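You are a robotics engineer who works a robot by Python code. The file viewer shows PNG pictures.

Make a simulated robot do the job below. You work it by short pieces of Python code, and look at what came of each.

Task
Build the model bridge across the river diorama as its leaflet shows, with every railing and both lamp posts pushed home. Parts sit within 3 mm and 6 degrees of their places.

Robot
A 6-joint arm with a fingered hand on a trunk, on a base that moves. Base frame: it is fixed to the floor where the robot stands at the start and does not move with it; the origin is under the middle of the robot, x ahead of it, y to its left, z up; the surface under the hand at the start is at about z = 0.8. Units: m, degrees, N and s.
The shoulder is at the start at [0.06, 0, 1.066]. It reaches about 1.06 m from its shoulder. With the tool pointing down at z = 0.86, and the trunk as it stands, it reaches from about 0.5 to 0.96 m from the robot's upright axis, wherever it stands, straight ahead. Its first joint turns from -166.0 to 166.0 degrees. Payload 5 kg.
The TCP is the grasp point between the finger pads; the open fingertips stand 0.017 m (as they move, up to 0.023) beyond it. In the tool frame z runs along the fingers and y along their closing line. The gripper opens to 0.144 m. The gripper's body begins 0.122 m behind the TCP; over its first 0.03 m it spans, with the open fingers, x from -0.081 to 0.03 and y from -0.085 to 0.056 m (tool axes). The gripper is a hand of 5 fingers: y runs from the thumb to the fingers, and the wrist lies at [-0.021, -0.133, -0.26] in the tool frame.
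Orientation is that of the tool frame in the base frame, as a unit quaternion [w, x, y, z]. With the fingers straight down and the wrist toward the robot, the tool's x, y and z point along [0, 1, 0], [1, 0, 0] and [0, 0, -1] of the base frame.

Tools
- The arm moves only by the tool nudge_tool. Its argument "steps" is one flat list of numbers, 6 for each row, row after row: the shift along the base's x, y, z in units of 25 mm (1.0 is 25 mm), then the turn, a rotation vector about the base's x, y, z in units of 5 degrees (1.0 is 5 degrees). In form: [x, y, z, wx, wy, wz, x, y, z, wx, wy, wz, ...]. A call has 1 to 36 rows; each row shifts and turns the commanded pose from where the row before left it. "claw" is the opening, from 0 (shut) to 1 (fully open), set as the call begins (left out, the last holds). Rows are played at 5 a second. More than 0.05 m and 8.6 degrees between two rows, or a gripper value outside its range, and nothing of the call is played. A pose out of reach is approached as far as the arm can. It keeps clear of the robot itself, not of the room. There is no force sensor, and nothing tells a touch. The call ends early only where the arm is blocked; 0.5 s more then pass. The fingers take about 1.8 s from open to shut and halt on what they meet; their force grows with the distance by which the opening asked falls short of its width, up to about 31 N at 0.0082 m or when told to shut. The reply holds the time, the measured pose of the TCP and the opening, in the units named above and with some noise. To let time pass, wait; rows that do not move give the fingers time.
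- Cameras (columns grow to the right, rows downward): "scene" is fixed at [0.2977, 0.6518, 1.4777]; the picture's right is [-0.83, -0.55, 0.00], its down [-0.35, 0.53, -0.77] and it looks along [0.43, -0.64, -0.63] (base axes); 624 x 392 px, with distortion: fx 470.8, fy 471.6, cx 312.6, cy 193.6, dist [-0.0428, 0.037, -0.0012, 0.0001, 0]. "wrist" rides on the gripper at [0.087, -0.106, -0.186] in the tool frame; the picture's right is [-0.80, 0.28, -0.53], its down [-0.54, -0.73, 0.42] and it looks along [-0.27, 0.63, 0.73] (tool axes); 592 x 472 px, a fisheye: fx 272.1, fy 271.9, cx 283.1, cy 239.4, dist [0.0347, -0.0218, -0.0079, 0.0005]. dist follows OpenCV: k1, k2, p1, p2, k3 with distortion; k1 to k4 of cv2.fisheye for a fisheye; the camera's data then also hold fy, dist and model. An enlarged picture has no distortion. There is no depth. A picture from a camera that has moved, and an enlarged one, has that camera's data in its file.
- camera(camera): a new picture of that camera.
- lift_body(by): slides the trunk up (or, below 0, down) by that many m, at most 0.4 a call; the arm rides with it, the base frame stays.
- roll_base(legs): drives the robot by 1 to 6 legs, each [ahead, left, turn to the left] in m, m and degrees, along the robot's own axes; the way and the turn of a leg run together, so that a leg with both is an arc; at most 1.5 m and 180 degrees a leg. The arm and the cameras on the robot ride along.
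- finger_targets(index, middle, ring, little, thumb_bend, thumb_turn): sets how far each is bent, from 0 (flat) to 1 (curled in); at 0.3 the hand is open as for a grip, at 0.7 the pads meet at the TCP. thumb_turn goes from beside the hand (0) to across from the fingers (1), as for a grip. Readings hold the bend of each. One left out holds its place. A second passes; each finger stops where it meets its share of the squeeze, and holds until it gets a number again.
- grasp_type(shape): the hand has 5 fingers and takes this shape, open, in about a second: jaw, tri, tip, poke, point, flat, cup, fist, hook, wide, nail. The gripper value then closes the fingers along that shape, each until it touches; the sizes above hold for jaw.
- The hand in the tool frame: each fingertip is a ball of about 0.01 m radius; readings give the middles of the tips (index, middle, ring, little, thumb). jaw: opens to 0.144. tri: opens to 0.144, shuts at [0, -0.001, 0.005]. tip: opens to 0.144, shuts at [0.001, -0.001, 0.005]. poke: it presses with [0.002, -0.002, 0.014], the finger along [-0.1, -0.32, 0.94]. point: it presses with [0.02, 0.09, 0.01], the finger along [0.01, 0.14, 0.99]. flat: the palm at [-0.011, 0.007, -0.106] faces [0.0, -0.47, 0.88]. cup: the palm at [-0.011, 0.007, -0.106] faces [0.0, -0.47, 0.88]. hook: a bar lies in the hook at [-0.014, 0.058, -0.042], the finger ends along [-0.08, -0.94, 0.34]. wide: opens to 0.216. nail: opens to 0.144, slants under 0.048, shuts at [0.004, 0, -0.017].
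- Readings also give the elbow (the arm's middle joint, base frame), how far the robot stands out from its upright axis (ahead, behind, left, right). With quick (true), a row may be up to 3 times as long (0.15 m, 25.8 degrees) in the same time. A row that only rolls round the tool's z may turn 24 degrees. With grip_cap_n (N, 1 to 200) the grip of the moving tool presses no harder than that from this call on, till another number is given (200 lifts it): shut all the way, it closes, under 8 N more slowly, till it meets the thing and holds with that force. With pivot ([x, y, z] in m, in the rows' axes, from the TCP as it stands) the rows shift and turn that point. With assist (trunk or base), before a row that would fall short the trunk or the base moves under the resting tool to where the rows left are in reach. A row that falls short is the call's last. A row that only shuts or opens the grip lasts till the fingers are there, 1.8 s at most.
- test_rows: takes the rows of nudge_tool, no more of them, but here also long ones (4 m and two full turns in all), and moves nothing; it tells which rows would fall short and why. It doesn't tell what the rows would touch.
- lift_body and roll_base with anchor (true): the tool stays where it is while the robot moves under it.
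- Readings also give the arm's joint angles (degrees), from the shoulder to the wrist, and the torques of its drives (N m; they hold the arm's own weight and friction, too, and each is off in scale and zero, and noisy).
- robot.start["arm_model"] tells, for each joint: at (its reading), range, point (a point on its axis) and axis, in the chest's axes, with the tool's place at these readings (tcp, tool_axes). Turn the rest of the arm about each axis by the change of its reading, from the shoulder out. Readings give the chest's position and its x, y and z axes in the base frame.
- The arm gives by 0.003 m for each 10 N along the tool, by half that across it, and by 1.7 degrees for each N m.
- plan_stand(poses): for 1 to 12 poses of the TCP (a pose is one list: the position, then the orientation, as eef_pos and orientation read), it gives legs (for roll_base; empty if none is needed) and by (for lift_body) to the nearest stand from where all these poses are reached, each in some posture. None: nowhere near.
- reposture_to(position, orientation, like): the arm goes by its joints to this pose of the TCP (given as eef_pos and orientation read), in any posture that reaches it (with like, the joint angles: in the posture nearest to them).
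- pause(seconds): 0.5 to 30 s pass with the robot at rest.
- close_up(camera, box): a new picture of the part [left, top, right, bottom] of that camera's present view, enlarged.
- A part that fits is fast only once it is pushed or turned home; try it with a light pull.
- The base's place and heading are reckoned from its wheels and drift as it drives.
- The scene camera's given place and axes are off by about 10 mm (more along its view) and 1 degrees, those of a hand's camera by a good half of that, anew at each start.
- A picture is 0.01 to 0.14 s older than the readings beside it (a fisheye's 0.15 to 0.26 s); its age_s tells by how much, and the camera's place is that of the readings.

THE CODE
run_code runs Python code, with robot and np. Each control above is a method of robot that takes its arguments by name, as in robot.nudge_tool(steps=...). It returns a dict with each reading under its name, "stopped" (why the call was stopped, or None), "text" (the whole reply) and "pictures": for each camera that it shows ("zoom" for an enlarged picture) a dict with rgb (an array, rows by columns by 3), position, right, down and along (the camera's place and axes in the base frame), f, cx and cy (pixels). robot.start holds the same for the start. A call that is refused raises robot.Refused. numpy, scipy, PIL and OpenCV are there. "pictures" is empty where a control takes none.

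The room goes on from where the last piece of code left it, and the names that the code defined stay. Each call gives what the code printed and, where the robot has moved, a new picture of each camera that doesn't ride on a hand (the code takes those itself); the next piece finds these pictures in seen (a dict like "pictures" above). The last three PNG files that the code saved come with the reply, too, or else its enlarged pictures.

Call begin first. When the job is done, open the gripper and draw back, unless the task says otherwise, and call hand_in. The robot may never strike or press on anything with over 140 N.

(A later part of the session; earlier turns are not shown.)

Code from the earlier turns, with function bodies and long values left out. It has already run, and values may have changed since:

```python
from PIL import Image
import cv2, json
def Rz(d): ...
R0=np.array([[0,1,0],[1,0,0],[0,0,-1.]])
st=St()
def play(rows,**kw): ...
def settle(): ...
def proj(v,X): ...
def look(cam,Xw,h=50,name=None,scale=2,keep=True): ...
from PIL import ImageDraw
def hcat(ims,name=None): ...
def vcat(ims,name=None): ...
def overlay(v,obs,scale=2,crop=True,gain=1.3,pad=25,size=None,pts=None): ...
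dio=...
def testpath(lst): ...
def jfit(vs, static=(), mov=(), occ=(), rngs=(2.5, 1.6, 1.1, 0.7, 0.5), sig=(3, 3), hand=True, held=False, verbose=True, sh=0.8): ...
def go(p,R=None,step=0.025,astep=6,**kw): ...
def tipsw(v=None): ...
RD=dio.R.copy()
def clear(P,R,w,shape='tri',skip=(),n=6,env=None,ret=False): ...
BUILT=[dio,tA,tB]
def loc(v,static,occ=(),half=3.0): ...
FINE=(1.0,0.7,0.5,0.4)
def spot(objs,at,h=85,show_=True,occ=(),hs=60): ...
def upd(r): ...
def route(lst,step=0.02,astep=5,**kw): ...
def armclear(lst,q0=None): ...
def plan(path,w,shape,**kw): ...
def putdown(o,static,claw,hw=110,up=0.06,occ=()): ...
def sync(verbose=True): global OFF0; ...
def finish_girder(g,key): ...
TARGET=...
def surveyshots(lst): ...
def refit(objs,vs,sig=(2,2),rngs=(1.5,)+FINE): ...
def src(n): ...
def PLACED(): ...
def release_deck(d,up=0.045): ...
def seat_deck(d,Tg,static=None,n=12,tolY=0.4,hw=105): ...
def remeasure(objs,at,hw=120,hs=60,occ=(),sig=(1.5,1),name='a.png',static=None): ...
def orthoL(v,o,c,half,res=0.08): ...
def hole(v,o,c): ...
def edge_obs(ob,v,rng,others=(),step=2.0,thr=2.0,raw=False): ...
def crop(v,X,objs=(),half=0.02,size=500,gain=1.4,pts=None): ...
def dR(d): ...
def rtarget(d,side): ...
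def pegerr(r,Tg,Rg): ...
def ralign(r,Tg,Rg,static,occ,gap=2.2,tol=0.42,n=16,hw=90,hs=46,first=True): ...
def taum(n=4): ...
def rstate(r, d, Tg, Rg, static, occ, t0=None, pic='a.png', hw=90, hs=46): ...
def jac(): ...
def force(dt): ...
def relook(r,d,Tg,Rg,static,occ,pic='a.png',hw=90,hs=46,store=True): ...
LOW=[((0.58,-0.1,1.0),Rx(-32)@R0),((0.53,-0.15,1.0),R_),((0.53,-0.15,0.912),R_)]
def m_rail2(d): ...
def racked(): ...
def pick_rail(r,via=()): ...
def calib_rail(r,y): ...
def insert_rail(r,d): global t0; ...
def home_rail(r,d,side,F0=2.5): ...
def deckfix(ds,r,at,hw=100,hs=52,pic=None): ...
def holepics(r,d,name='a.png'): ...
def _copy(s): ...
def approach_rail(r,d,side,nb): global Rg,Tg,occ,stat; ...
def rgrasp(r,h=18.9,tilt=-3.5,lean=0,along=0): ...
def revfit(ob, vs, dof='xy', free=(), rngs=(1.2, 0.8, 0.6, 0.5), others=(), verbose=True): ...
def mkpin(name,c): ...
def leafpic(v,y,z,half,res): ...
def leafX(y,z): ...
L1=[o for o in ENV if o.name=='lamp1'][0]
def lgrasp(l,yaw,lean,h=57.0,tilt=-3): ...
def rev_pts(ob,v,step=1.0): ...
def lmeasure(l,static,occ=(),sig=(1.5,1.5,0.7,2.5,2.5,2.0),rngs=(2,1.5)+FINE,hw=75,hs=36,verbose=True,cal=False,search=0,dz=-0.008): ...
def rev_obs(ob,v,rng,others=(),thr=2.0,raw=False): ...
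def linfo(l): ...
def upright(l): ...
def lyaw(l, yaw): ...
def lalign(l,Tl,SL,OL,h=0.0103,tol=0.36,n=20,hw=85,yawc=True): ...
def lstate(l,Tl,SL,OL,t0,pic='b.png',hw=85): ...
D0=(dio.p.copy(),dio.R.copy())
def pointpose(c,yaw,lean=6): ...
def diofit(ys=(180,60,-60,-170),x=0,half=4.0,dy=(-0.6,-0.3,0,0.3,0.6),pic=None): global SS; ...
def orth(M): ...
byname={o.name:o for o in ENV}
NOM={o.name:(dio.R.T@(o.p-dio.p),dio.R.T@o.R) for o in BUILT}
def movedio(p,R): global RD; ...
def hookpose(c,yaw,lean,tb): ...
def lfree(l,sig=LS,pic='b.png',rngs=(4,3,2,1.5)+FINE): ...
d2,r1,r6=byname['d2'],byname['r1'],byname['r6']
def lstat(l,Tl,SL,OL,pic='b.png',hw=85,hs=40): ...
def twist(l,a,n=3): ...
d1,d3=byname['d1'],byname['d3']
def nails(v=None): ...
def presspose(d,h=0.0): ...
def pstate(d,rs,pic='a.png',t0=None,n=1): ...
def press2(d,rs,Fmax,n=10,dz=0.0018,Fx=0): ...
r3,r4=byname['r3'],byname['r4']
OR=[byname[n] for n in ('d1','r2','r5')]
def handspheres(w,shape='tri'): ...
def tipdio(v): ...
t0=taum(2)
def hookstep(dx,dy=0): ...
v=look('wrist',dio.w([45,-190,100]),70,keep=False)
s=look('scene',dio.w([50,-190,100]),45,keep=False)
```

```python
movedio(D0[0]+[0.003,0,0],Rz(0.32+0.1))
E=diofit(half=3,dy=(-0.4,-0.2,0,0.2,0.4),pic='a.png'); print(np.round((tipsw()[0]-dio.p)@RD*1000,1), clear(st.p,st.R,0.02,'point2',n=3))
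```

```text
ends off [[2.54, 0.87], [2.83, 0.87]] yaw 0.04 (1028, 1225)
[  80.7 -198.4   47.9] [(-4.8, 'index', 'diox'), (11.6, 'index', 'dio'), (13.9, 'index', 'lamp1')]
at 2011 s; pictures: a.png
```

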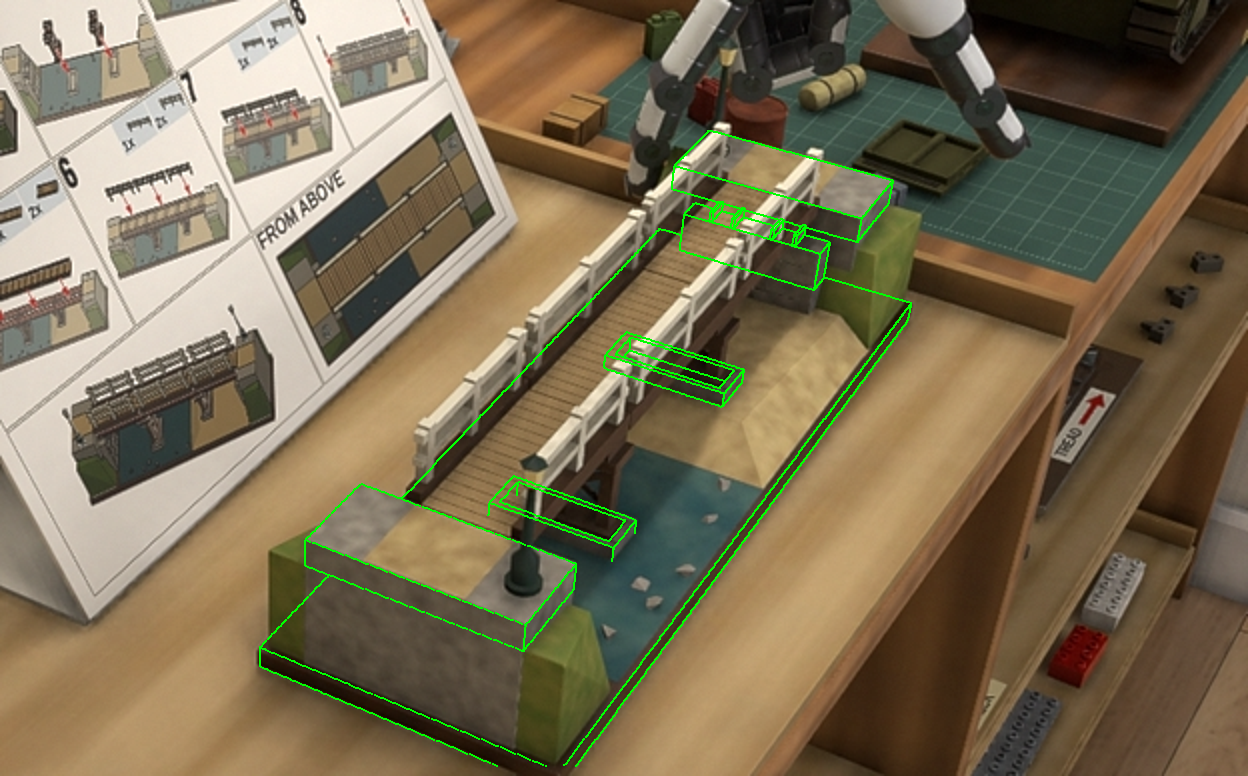

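```python
F,T=hookstep(-1.5); E=diofit(half=2.4,dy=(-0.2,0,0.2))
F,T=hookstep(-1.0); E=diofit(half=2.4,dy=(-0.2,0,0.2)); Image.new('RGB',(8,8)).save('a.png')
```

```text
F [-0.5  0.3 -1. ] tip [  79.  -196.5   47.5]
ends off [[2.66, 1.11], [0.77, 1.11]] yaw -0.27 (1013, 1207)
F [-0.3  0.3 -1.4] tip [  79.9 -196.    47.1]
ends off [[2.7, 1.31], [-0.4, 1.31]] yaw -0.45 (1011, 1210)
at 2014 s; pictures: scene, a.png
```

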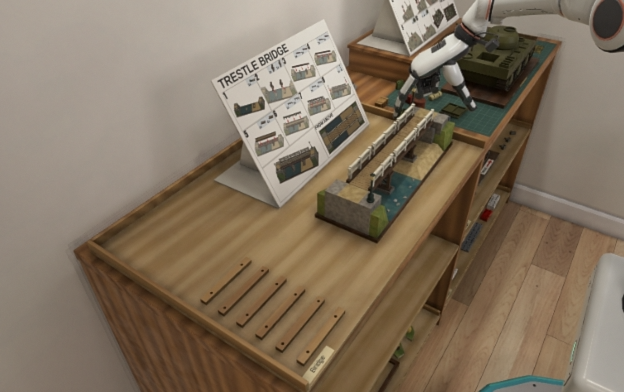

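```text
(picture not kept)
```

```python
go(st.tp+[0.007,-0.002,0],step=0.002); go(st.tp+[0,0,0.05],step=0.008); go(st.tp+[0,0,0.09],step=0.015); go([0.60,-0.40,1.06],step=0.015); settle()
upd(robot.grasp_type(shape='tip')); play([[0]*6]*6,claw=0.2); sync()
E=diofit(half=2.4,dy=(-0.2,0,0.2),pic='a.png')
print(LOW)
```

```text
sync: cmd - my target [1.4 0.2 0.1]
ends off [[2.74, 1.29], [-0.5, 1.29]] yaw -0.47 (982, 1219)
[((0.58, -0.1, 1.0), array([[ 0.    ,  1.    ,  0.    ],
       [ 0.848 ,  0.    , -0.5299],
       [-0.5299,  0.    , -0.848 ]])), ((0.53, -0.15, 1.0), array([[ 0.    ,  1.    ,  0.    ],
       [ 0.4226,  0.    , -0.9063],
       [-0.9063,  0.    , -0.4226]])), ((0.53, -0.15, 0.912), array([[ 0.    ,  1.    ,  0.    ],
       [ 0.4226,  0.    , -0.9063],
       [-0.9063,  0.    , -0.4226]]))]
at 2025 s; pictures: scene, a.png
```

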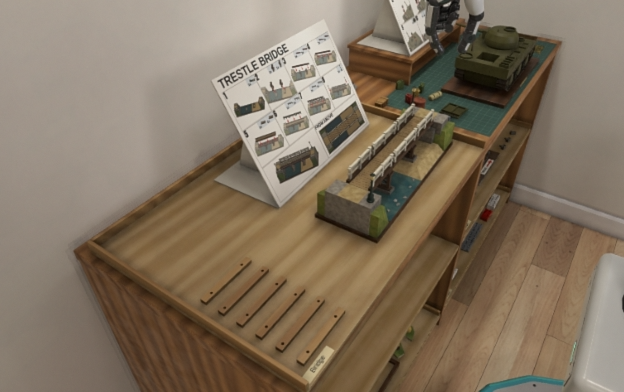

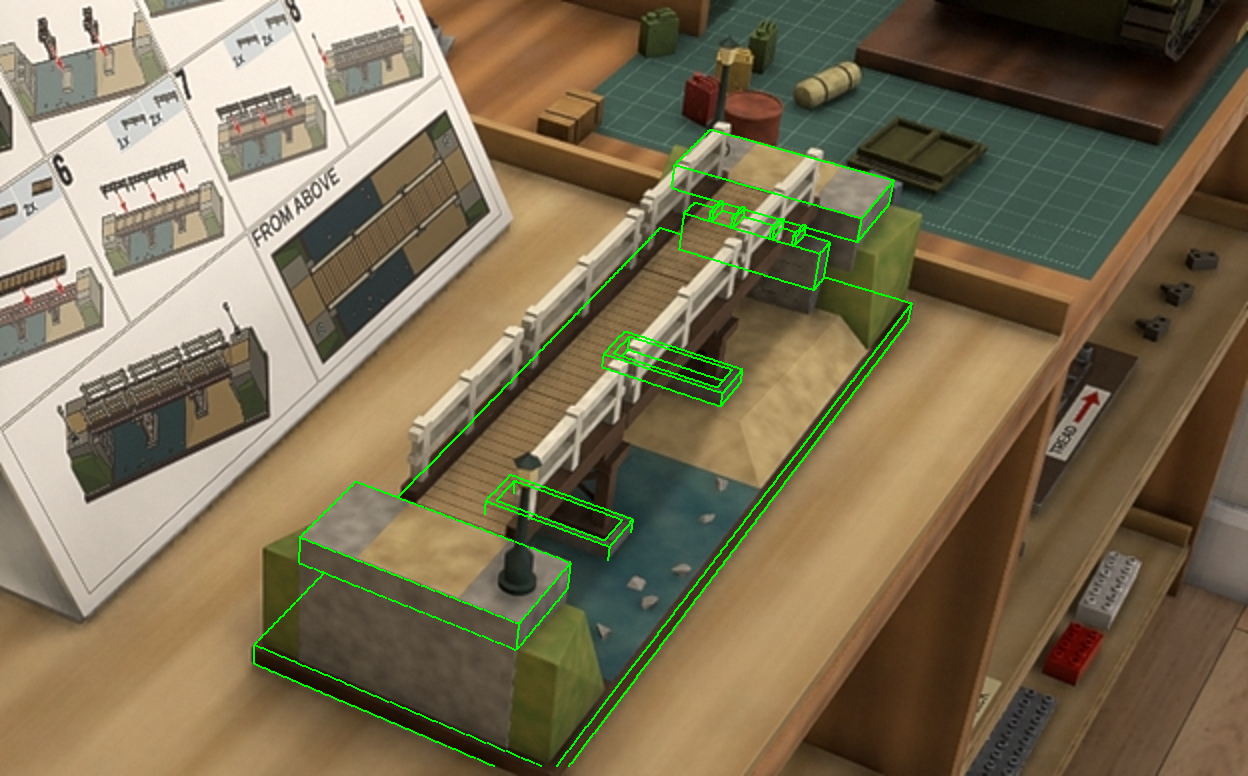

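```python
for k in list(TARGET): TARGET[k]=(dio.p+dio.R@NOM[k][0],dio.R@NOM[k][1])
lst=[([0.60,-0.40,1.03],R0,[(0,-120,70,80),(0,0,70,60)]),([0.56,-0.27,1.02],R0,[(0,-110,70,80),(0,0,70,70)]),([0.56,-0.14,1.02],R0,[(0,0,70,80),(0,110,70,70)]),([0.69,-0.14,1.05],R0,[(0,0,70,70),(0,110,70,70)]),([0.69,-0.28,1.05],R0,[(0,-110,70,70),(0,0,70,70)])]
print(plan([(a,b) for a,b,c in lst],0.03,'tip'))
VS=surveyshots(lst); VS+=[look('scene',dio.w([0,y,70]),48,keep=False) for y in (150,75,0,-80,-160)]
refit([byname[n] for n in ('d2','d1','d3','r1','r2','r3','r4','r5','r6','tA','tB')],VS,sig=(1.5,1.5))
hcat([overlay(VS[i],BUILT,crop=False,scale=1.2) for i in (2,4)],'a.png')
```

```text
hand [(67.5, 'nailI', 'lamp1'), (68.0, 'nailI', 'lamp1'), (79.7, 'nailI', 'r4'), (82.1, 'nailI', 'r5'), (109.9, 'nailT', 'r2')]
arm [((395, 'leaflet'), 0.0, [46, 25, 82, 18, 60, -78]), ((412, 'leaflet'), 0.0, [38, 7, 107, 22, 47, -73]), ((427, 'leaflet'), 0.0, [24, -4, 119, 17, 38, -52]), ((329, 'leaflet'), 0.0, [18, 14, 94, 6, 44, -40]), ((329, 'leaflet'), 0.0, [31, 24, 81, 12, 53, -59])]
every row is in reach
True
d2 off [ 0.34 -0.05  0.03] deg [0.24 0.8  0.14] sd [0.03 0.04 0.06] [[1665, 2445]] 10
d1 off [-0.21  0.32  0.23] deg [-0.24  0.78 -0.26] sd [0.03 0.04 0.06] [[2351, 3951]] 14
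d3 off [-0.18  0.55 -0.21] deg [-0.02  0.76 -0.39] sd [0.03 0.05 0.06] [[1504, 2384]] 10
r1 off [1.08 0.21 0.32] deg [ 0.01 -0.5   0.06] sd [0.03 0.03 0.05] [[3092, 4860]] 11
r2 off [0.44 0.37 0.41] deg [-0.13 -0.76 -0.47] sd [0.03 0.03 0.05] [[3930, 6923]] 14
r3 off [0.06 0.28 0.09] deg [-0.15  0.15 -0.39] sd [0.04 0.04 0.07] [[2051, 3333]] 10
r4 off [0.19 0.99 0.04] deg [-0.06  0.35 -0.43] sd [0.02 0.04 0.06] [[2109, 3723]] 10
r5 off [-0.09  0.79  0.25] deg [ 0.2   0.23 -0.09] sd [0.02 0.03 0.05] [[3511, 6293]] 14
r6 off [ 0.46 -0.25  0.41] deg [0.31 0.24 0.23] sd [0.02 0.04 0.06] [[2488, 3811]] 11
tA off [ 0.01 -0.12  0.3 ] deg [ 0.05  0.17 -0.2 ] sd [0.05 0.13 0.12] [[612, 1060]] 13
tB off [ 0.28 -0.02 -0.03] deg [-0.14  0.14 -0.12] sd [0.05 0.15 0.14] [[526, 883]] 12
at 2038 s; pictures: scene, a.png
```

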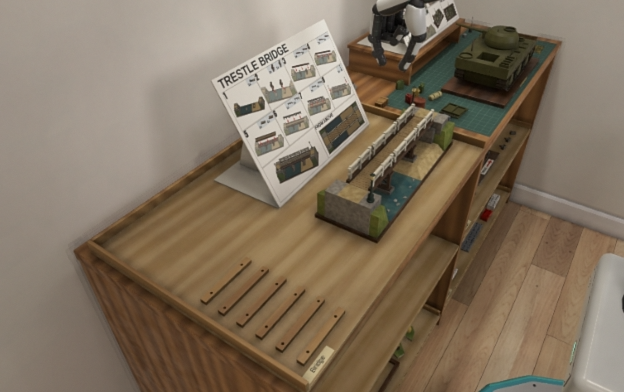

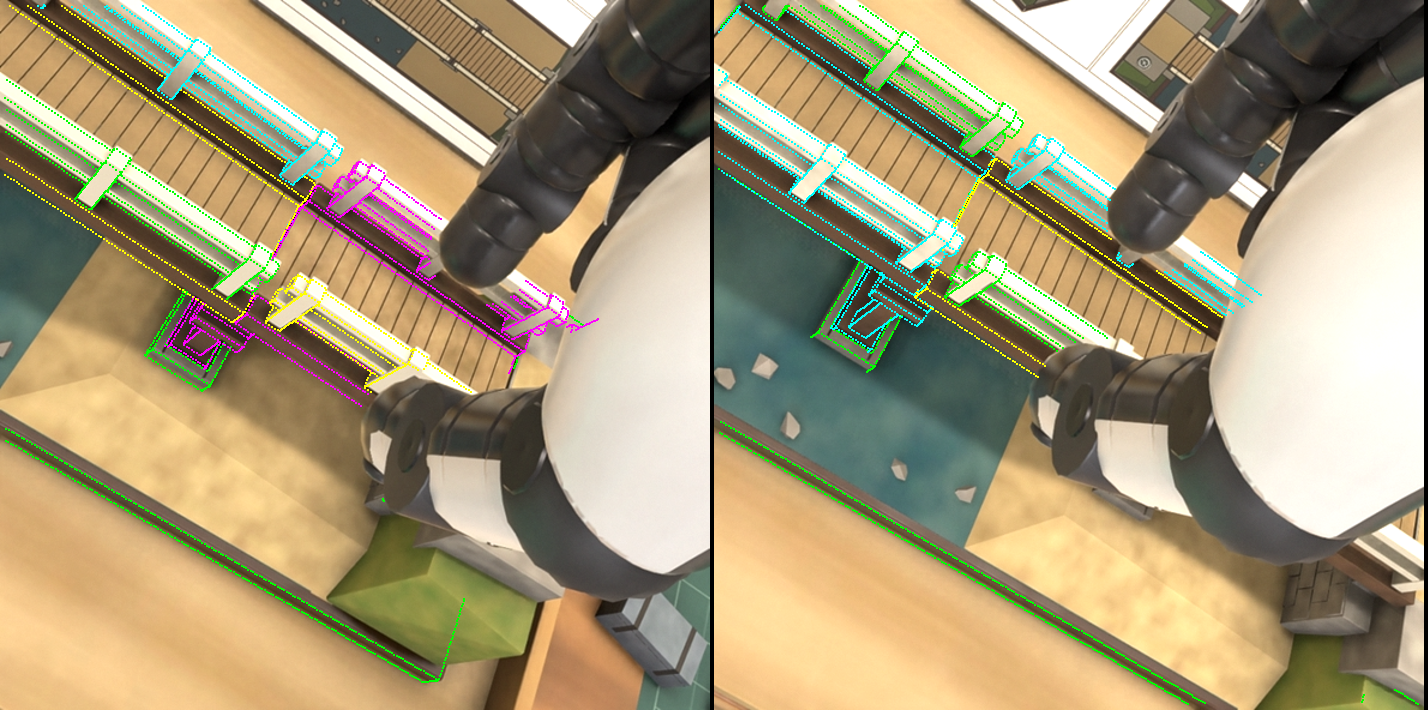

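```python
path=[((0.60,-0.15,1.04),R0),((0.58,-0.1,1.02),LOW[0][1]),LOW[1],LOW[2]]
ok=plan(path,0.03,'tip'); print(clear(np.array(LOW[2][0]),LOW[2][1],0.03,'tip',n=4))
if ok:
    route(path,step=0.02,astep=4); settle()
    r=robot.camera(camera='wrist'); Image.fromarray(r['pictures']['wrist']['rgb']).resize((1480,1180),Image.LANCZOS).save('a.png')
```

```text
hand [(99.8, 'nailI', 'r5'), (78.7, 'nailI', 'r6'), (72.8, 'nailI', 'r5'), (16.9, 'palm', 'lamp2')]
arm [((367, 'leaflet'), 0.0, [23, 2, 110, 13, 42, -49]), ((400, 'leaflet'), 0.0, [-3, -4, 124, -66, 38, 23]), ((393, 'leaflet'), 0.0, [-12, 2, 138, -116, 67, 44]), ((349, 'leaflet'), 0.0, [-12, 16, 138, -126, 71, 60])]
every row is in reach
[(16.9, 'palm', 'lamp2'), (17.6, 'index', 'r6'), (22.3, 'index', 'r5'), (31.4, 'index', 'd1')]
at 2048 s; pictures: scene, a.png
```

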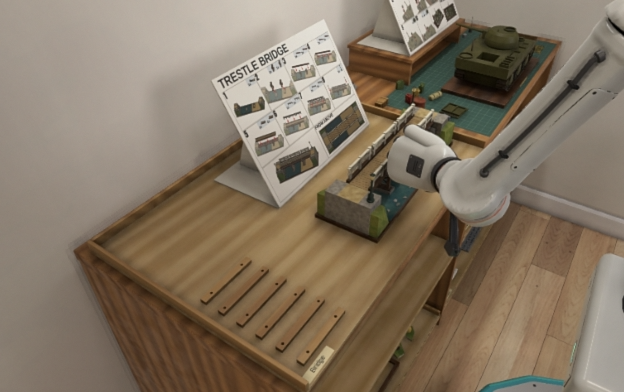

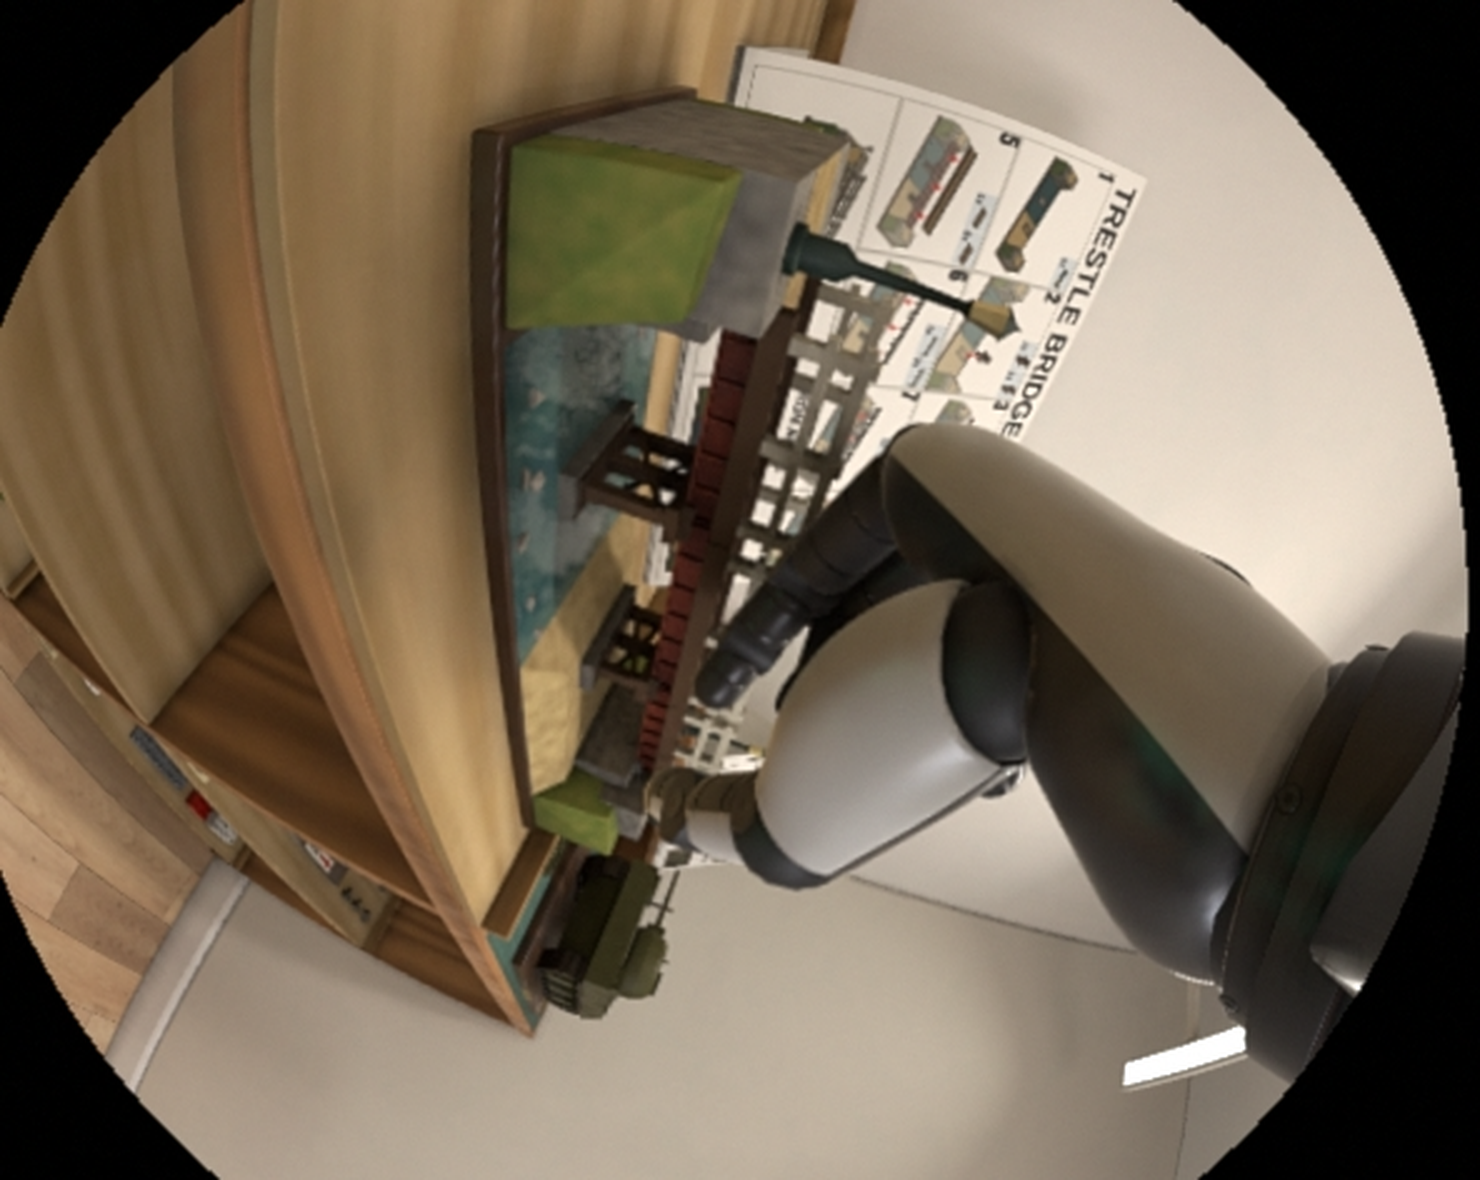

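```python
def side(y,h=62):
    v=look('wrist',dio.w([-25,y,82]),h,keep=False); oc=[o for o in BUILT if o is not dio]; return v
def rot(v,gain=1.6):
    return Image.fromarray(np.clip(v['rgb']*gain,0,255).astype(np.uint8)).rotate(100,resample=Image.BICUBIC,expand=False).resize((880,880),Image.LANCZOS)
SV=[side(140,66)]; Rl=LOW[2][1]
path=[((0.522,-0.25,0.915),Rl),((0.522,-0.35,0.915),Rl),((0.522,-0.42,0.92),Rl)]
if plan(path,0.03,'tip'):
    for (p,R),y in zip(path,(45,-60,-135)):
        route([(p,R)],step=0.015); settle(); SV.append(side(y,66))
hcat([rot(v) for v in SV[:2]],'a.png'); hcat([rot(v) for v in SV[2:]],'b.png')
```

```text
hand [(18.4, 'index', 'r6'), (24.3, 'index', 'r5'), (24.9, 'index', 'r4')]
arm [((358, 'leaflet'), 0.0, [5, 14, 141, -141, 64, 66]), ((358, 'leaflet'), 0.0, [21, 16, 137, -157, 56, 74]), ((358, 'leaflet'), 1.9, [30, 19, 132, -164, 50, 77])]
would fall short: row 4 (row 4: joint 4 at its end (1 is at the shoulder); short by 0.024 m and 1.0 degrees; another posture of the arm reaches the last pose; with assist the robot looks for a place from which the rows are in reach)
fingertips at the last pose, as now bent (base frame): [[0.548, -0.422, 0.918], [0.517, -0.364, 0.959], [0.513, -0.363, 0.985], [0.511, -0.362, 1.004], [0.498, -0.424, 0.919]]
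Traceback (most recent call last):
  File "code251", line 10, in <module>
    hcat([rot(v) for v in SV[:2]],'a.png'); hcat([rot(v) for v in SV[2:]],'b.png')
                                            ~~~~^^^^^^^^^^^^^^^^^^^^^^^^^^^^^^^^^^
  File "code18", line 13, in hcat
    M=Image.new('RGB',(sum(i.width+4 for i in ims),max(i.height for i in ims))); x=0
                                                   ~~~^^^^^^^^^^^^^^^^^^^^^^^
ValueError: max() iterable argument is empty
at 2048 s; pictures: scene, a.png
```

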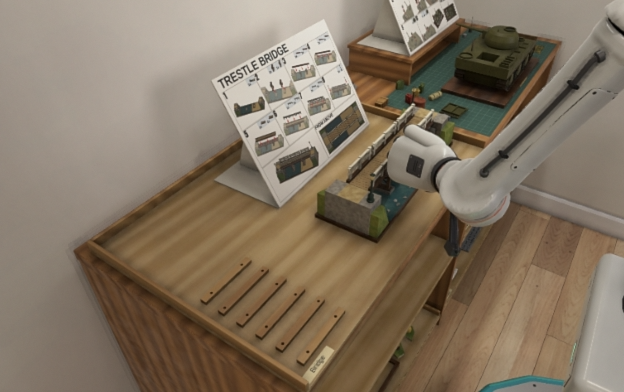

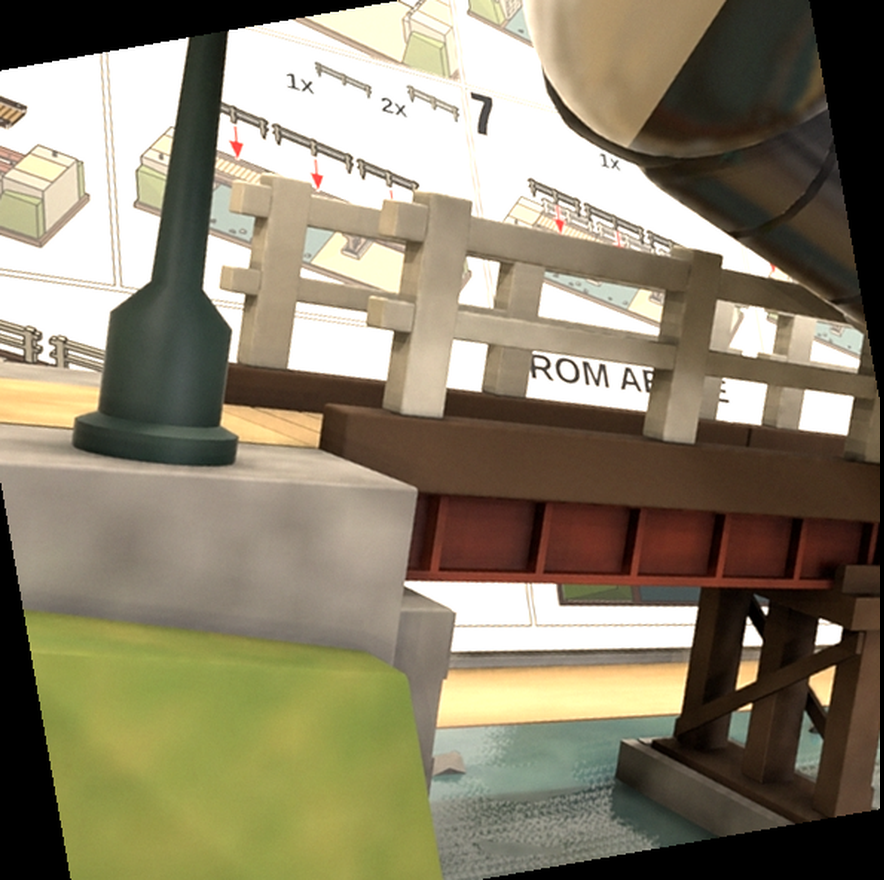

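```python
path=path[:2]
if plan(path,0.03,'tip'):
    for (p,R),ys in zip(path,((45,-30),(-60,-135))):
        route([(p,R)],step=0.015); settle(); SV+=[side(y,66 if i==0 else 45) for i,y in enumerate(ys)]
    hcat([rot(v) for v in SV[1:3]],'a.png'); hcat([rot(v) for v in SV[3:]],'b.png')
```

```text
hand [(18.4, 'index', 'r6'), (24.3, 'index', 'r5')]
arm [((358, 'leaflet'), 0.0, [5, 14, 141, -141, 64, 66]), ((358, 'leaflet'), 0.0, [21, 16, 137, -157, 56, 74])]
every row is in reach
at 2053 s; pictures: scene, a.png, b.png
```

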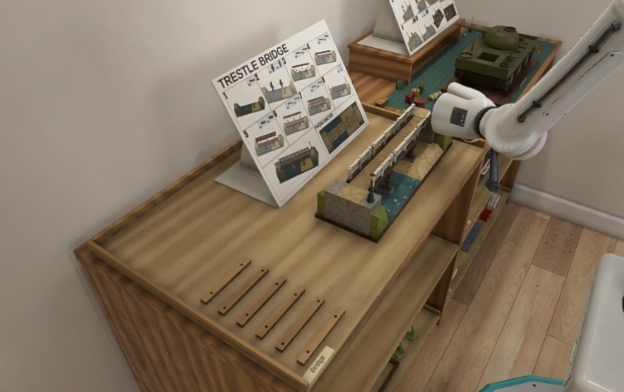

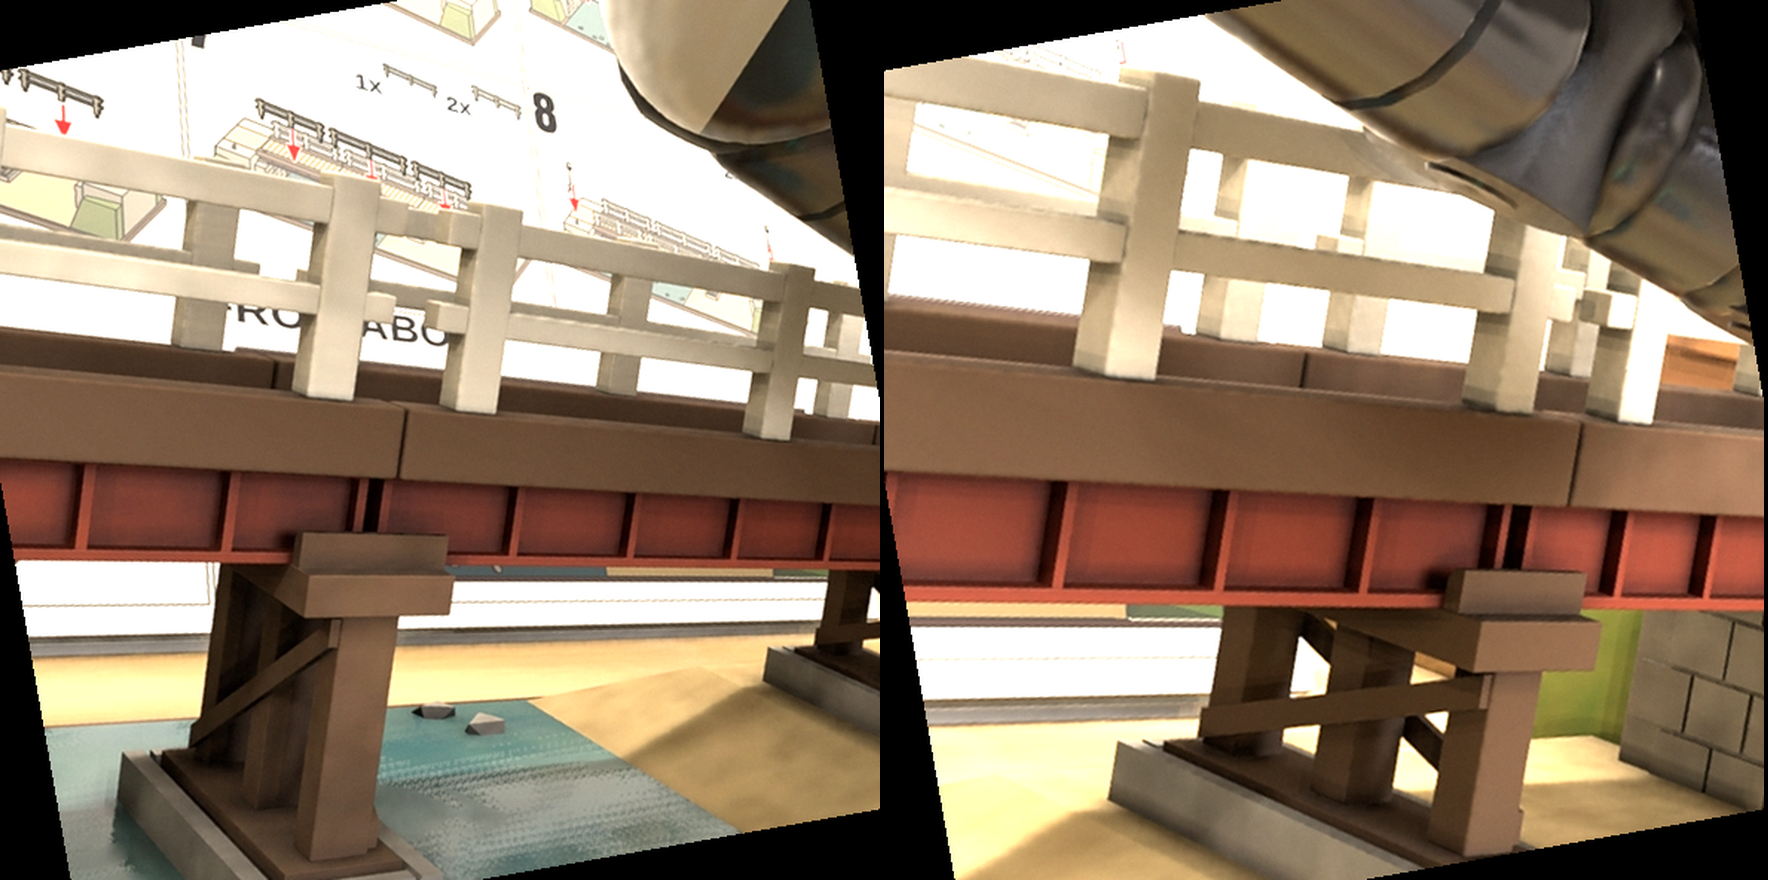

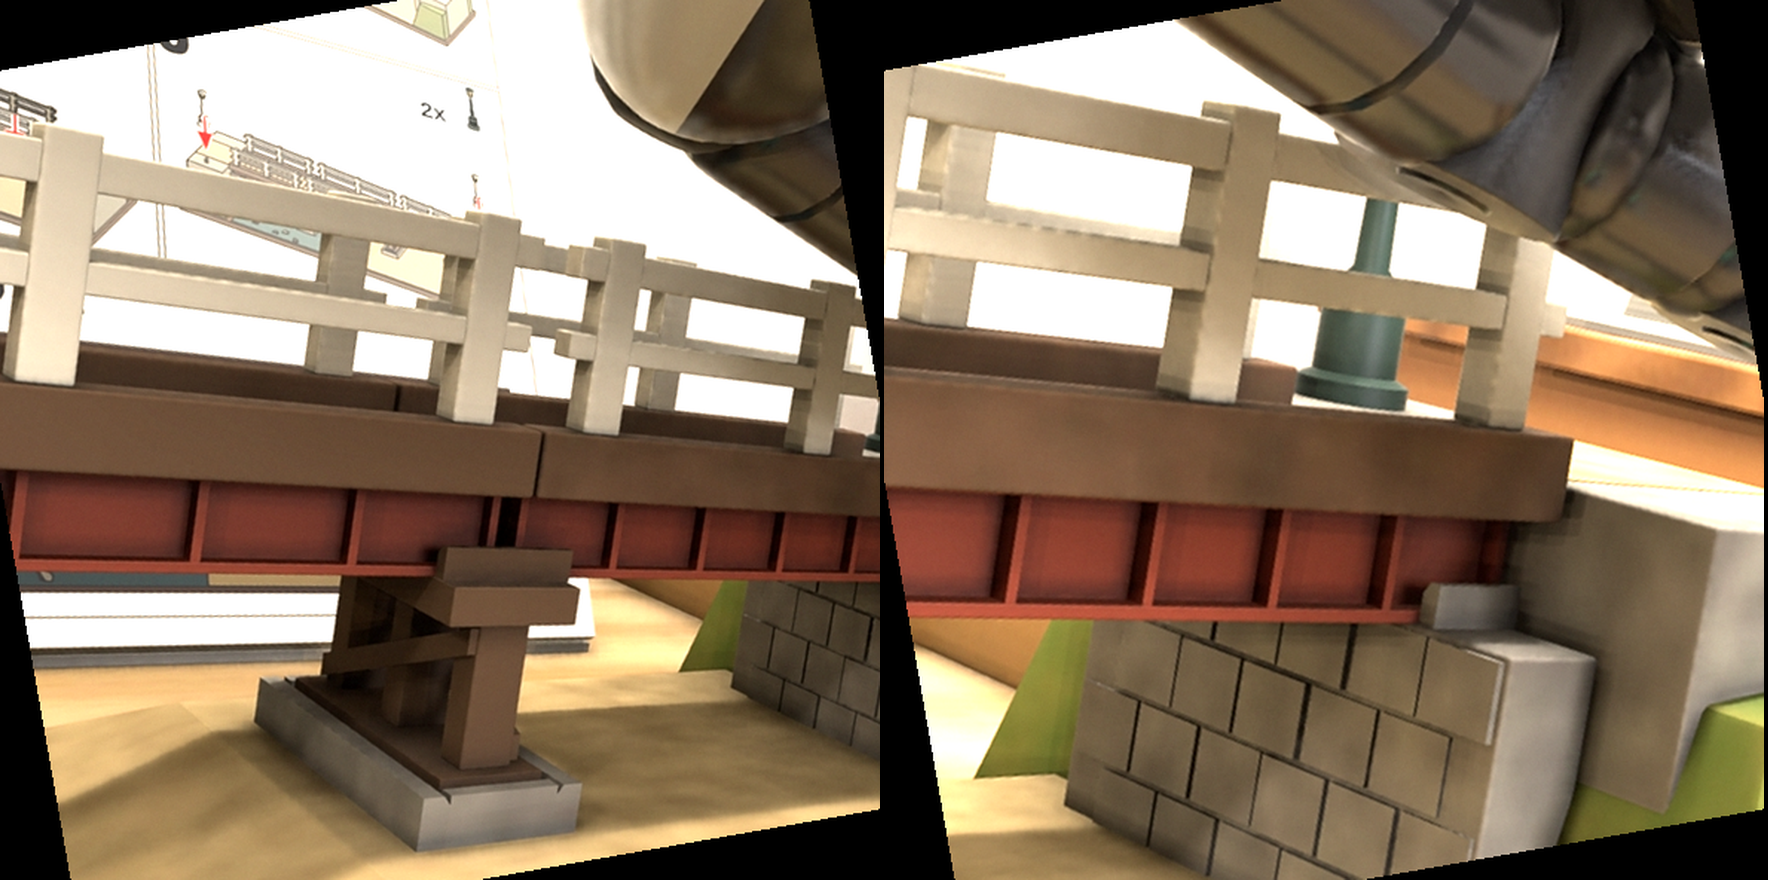

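```python
oc=[o for o in BUILT]
STAT=[dio,byname['tA'],byname['tB'],d1,d2,d3]
for v in SV:
    loc([v],STAT,[o for o in BUILT if o not in STAT]); jfit([v],STAT,occ=[o for o in BUILT if o not in STAT],rngs=FINE,verbose=False)
refit([byname[n] for n in ('g4','g5','g6')],SV,sig=(0.3,1.5,0.5,0.5,0.5,0.3))
print('cam',SV[-1]['o'])
for z in (0.885,0.87,0.86):
    path=[((0.515,-0.33,z),Rl),((0.515,-0.20,z),Rl)]
    print(z,[clear(np.array(p),R,0.03,'tip',n=3) for p,R in path],armclear(path),testpath(path)[:40])
```

```text
g4 off [0.05 0.5  0.86] deg [ 0.86  0.07 -0.05] sd [0.29 0.36 0.09] [[101, 246]] 2
g5 off [0.1  0.04 0.81] deg [ 0.34  0.02 -0.07] sd [0.26 0.12 0.08] [[223, 449]] 3
g6 off [ 0.06 -1.03  0.66] deg [0.04 0.03 0.08] sd [0.27 0.23 0.08] [[284, 403]] 3
cam [ 0.3979 -0.1421  0.917 ]
0.885 [[(18.6, 'nailI', 'diox'), (30.0, 'index', 'd3'), (30.2, 'index', 'r5')], [(30.3, 'index', 'd1'), (30.6, 'index', 'r5'), (31.3, 'index', 'r6')]] [((349, 'leaflet'), 0.0, [18, 20, 139, -158, 62, 75]), ((349, 'leaflet'), 0.0, [-4, 19, 142, -137, 70, 68])] every row is in reach
fingertips at the 
0.87 [[(13.4, 'nailI', 'diox'), (28.9, 'middle', 'r5'), (29.0, 'index', 'd3')], [(29.4, 'index', 'd1'), (30.1, 'middle', 'r5'), (30.1, 'middle', 'r6')]] [((342, 'leaflet'), 0.0, [18, 23, 138, -160, 64, 76]), ((342, 'leaflet'), 0.0, [-4, 22, 141, -139, 72, 70])] every row is in reach
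fingertips at the 
0.86 [[(12.9, 'nailI', 'diox'), (28.3, 'middle', 'r5'), (28.8, 'index', 'd1')], [(29.5, 'index', 'd1'), (29.6, 'middle', 'r6'), (30.1, 'index', 'd2')]] [((338, 'leaflet'), 0.0, [18, 25, 138, -161, 66, 77]), ((338, 'leaflet'), 0.0, [-4, 24, 141, -140, 73, 71])] every row is in reach
fingertips at the
at 2053 s; pictures: scene
```

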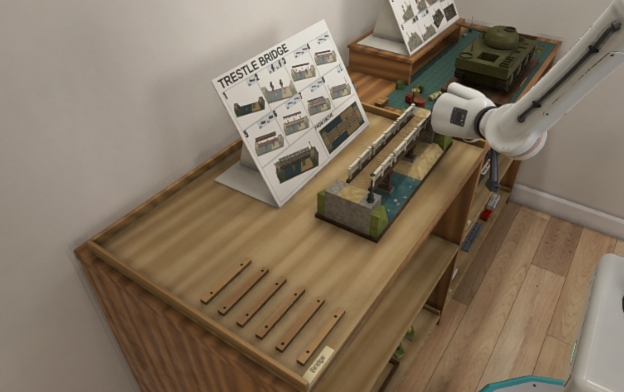

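```python
path=[((0.505,-0.30,0.90),Rl),((0.505,-0.31,0.848),Rl),((0.505,-0.22,0.848),Rl)]
print([clear(np.array(p),R,0.03,'tip',n=3) for p,R in path])
LV=[]
if plan(path,0.03,'tip') and min(clear(np.array(p),R,0.03,'tip',n=1)[0][0] for p,R in path)>15:
    route(path[:2],step=0.01); settle(); LV+=[look('wrist',dio.w([10,y,62]),h,keep=False) for y,h in ((90,60),(0,50),(-110,32))]
    route(path[2:],step=0.01); settle(); LV+=[look('wrist',dio.w([10,110,62]),55,keep=False)]
    hcat([rot(v,2.0) for v in LV[:2]],'a.png'); hcat([rot(v,2.0) for v in LV[2:]],'b.png')
```

```text
[[(40.1, 'index', 'r5'), (40.8, 'index', 'r4'), (44.0, 'index', 'd1')], [(23.8, 'index', 'diox'), (25.4, 'nailI', 'dio'), (26.3, 'index', 'table')], [(25.6, 'nailI', 'dio'), (26.3, 'index', 'table'), (28.5, 'index', 'diox')]]
hand [(29.9, 'index', 'r4'), (23.8, 'index', 'diox'), (23.9, 'index', 'diox')]
arm [((365, 'leaflet'), 0.0, [14, 16, 142, -152, 63, 73]), ((343, 'leaflet'), 0.0, [15, 26, 140, -160, 70, 77]), ((343, 'leaflet'), 0.0, [-1, 25, 142, -145, 74, 74])]
every row is in reach
at 2060 s; pictures: scene, a.png, b.png
```

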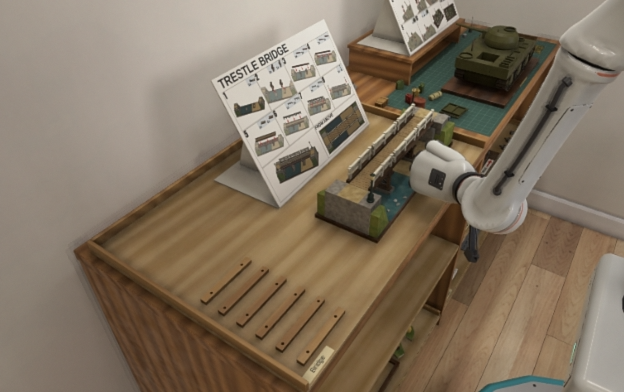

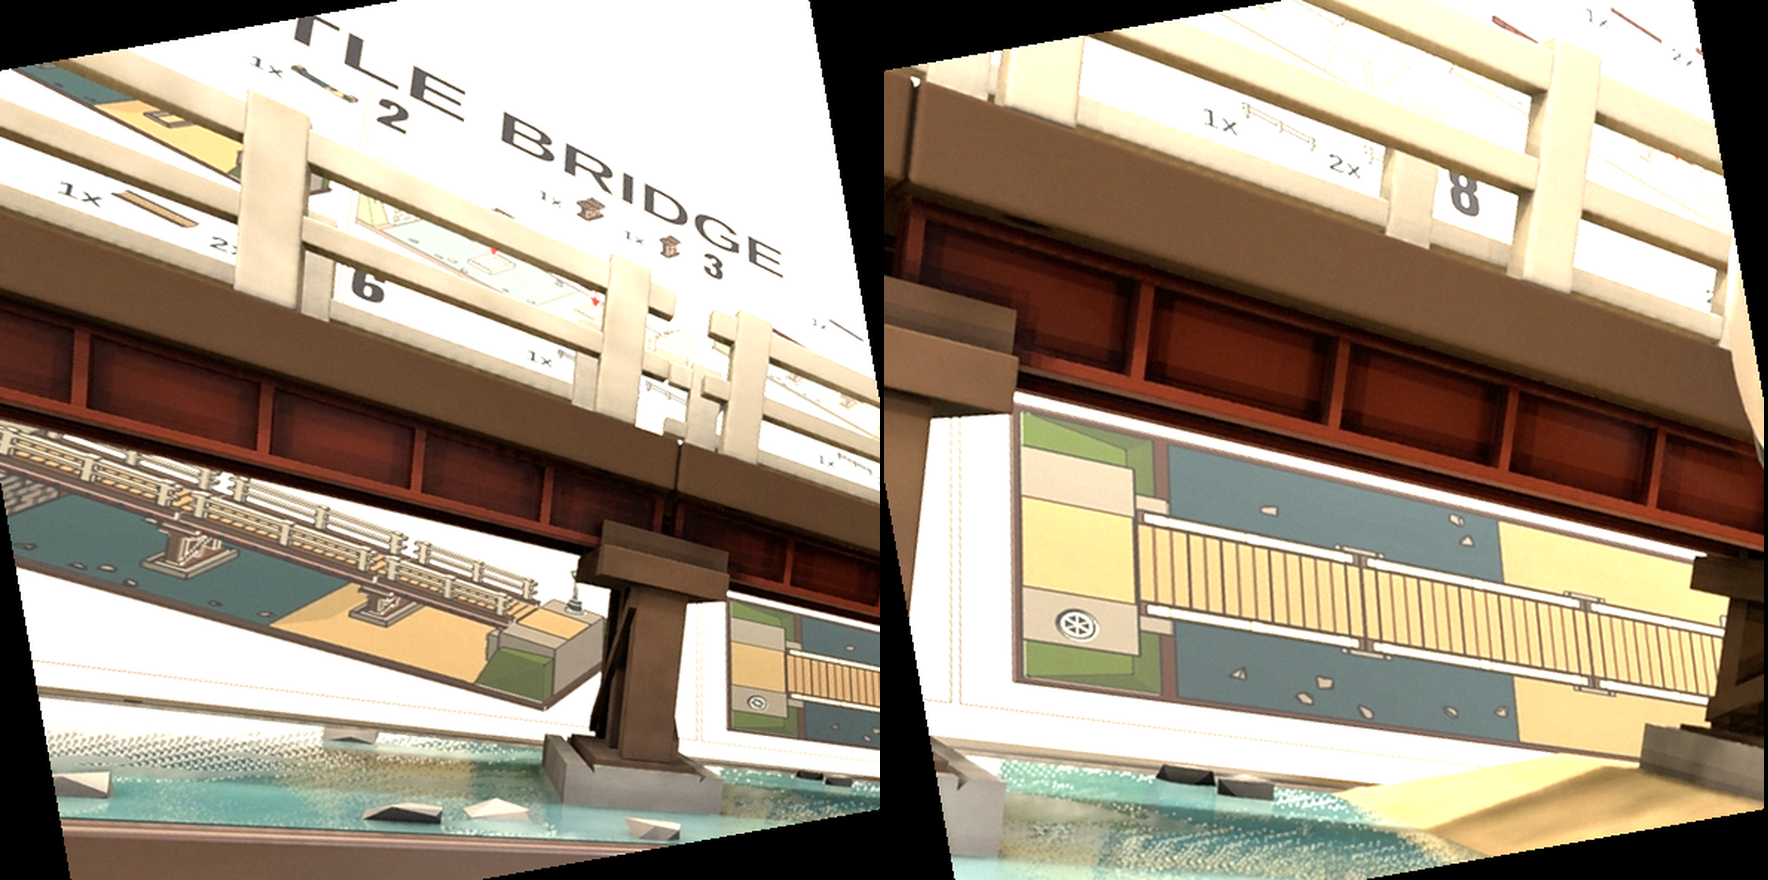

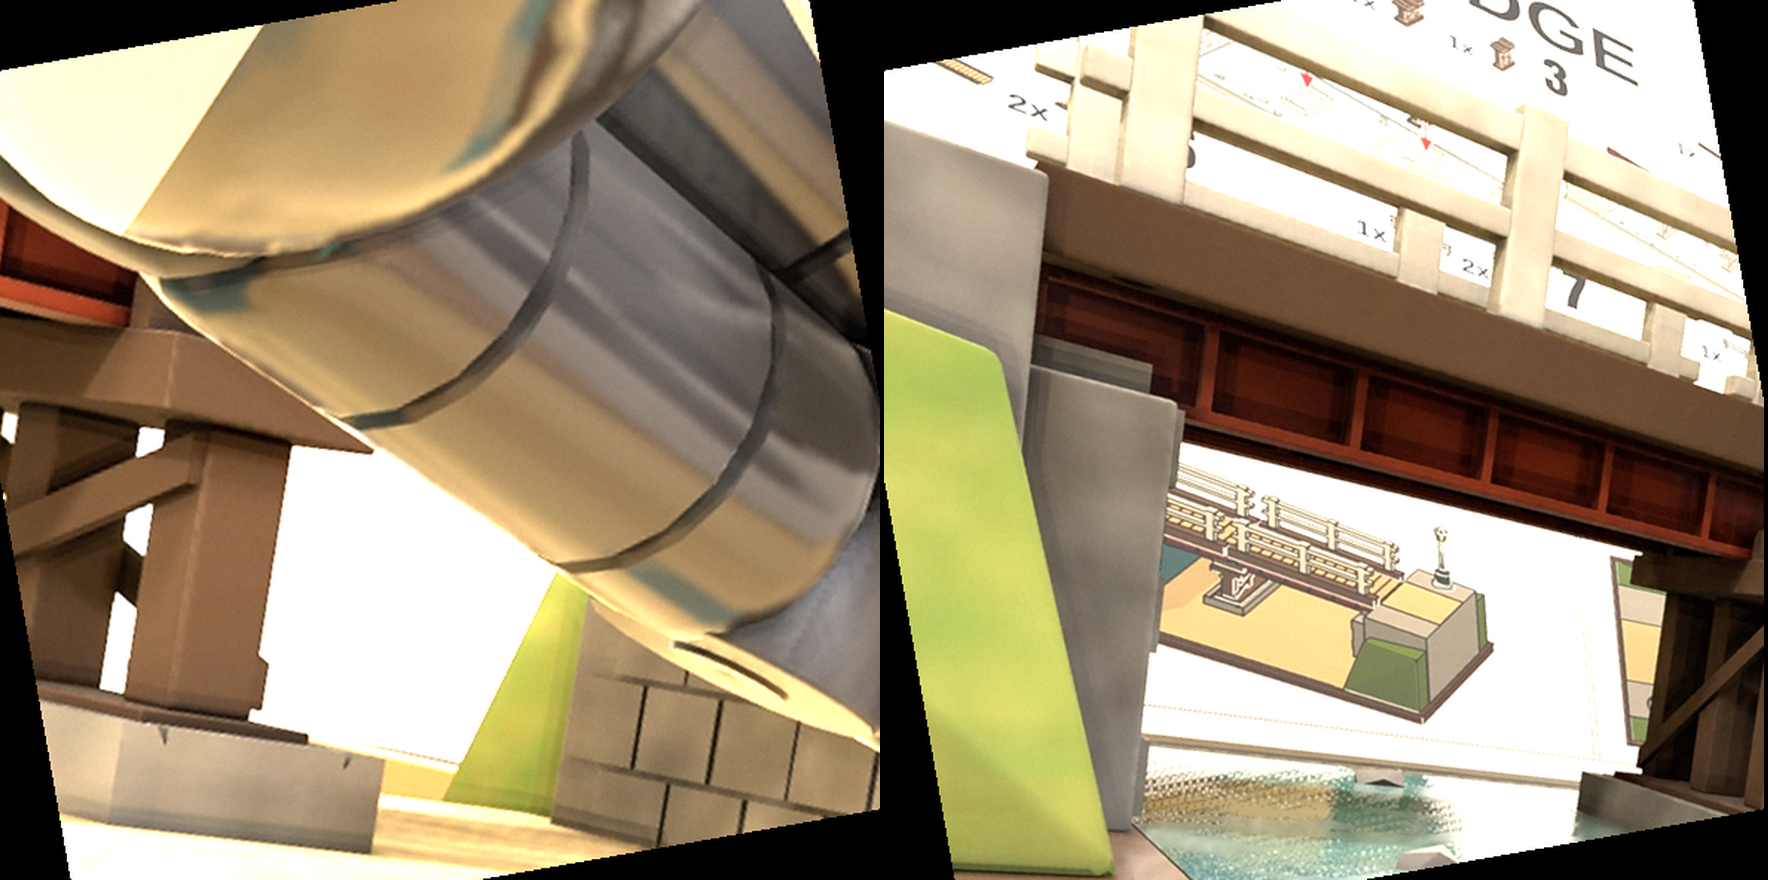

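```python
def strip(v,x,y0,y1,z0=58,z1=68,k=16,gain=4):
    Y,Z=np.meshgrid(np.linspace(y0,y1,int(abs(y1-y0)*k)),np.linspace(z1,z0,int((z1-z0)*k)))
    Pw=dio.p+np.c_[np.full(Y.size,x),Y.ravel(),Z.ravel()]/1000@dio.R.T; uv=proj(v,Pw).astype(np.float32)
    im=cv2.remap(v['rgb'],uv[:,0].reshape(Y.shape),uv[:,1].reshape(Y.shape),cv2.INTER_CUBIC)
    return Image.fromarray((255*np.clip(im/255*gain,0,1)**0.7).astype(np.uint8))
ims=[]
for v,g,gn in ((LV[3],'g3','g4'),(LV[1],'g2','g5')):
    loc([v],STAT,[o for o in BUILT if o not in STAT]); jfit([v],STAT,occ=[o for o in BUILT if o not in STAT],rngs=FINE,verbose=False)
    G=byname[g]; yc=NOM[g][0][1]*1000; im=strip(v,13.5,yc+55,yc-55); dr=ImageDraw.Draw(im)
    for b in G.bx()[3:]:
        u=(55-(b[1]+b[4])/2)*16; dr.line([u,135,u,160],fill=(0,255,0),width=2)
    ims.append(im)
vcat(ims,'a.png')
```

```text
at 2060 s; pictures: a.png
```

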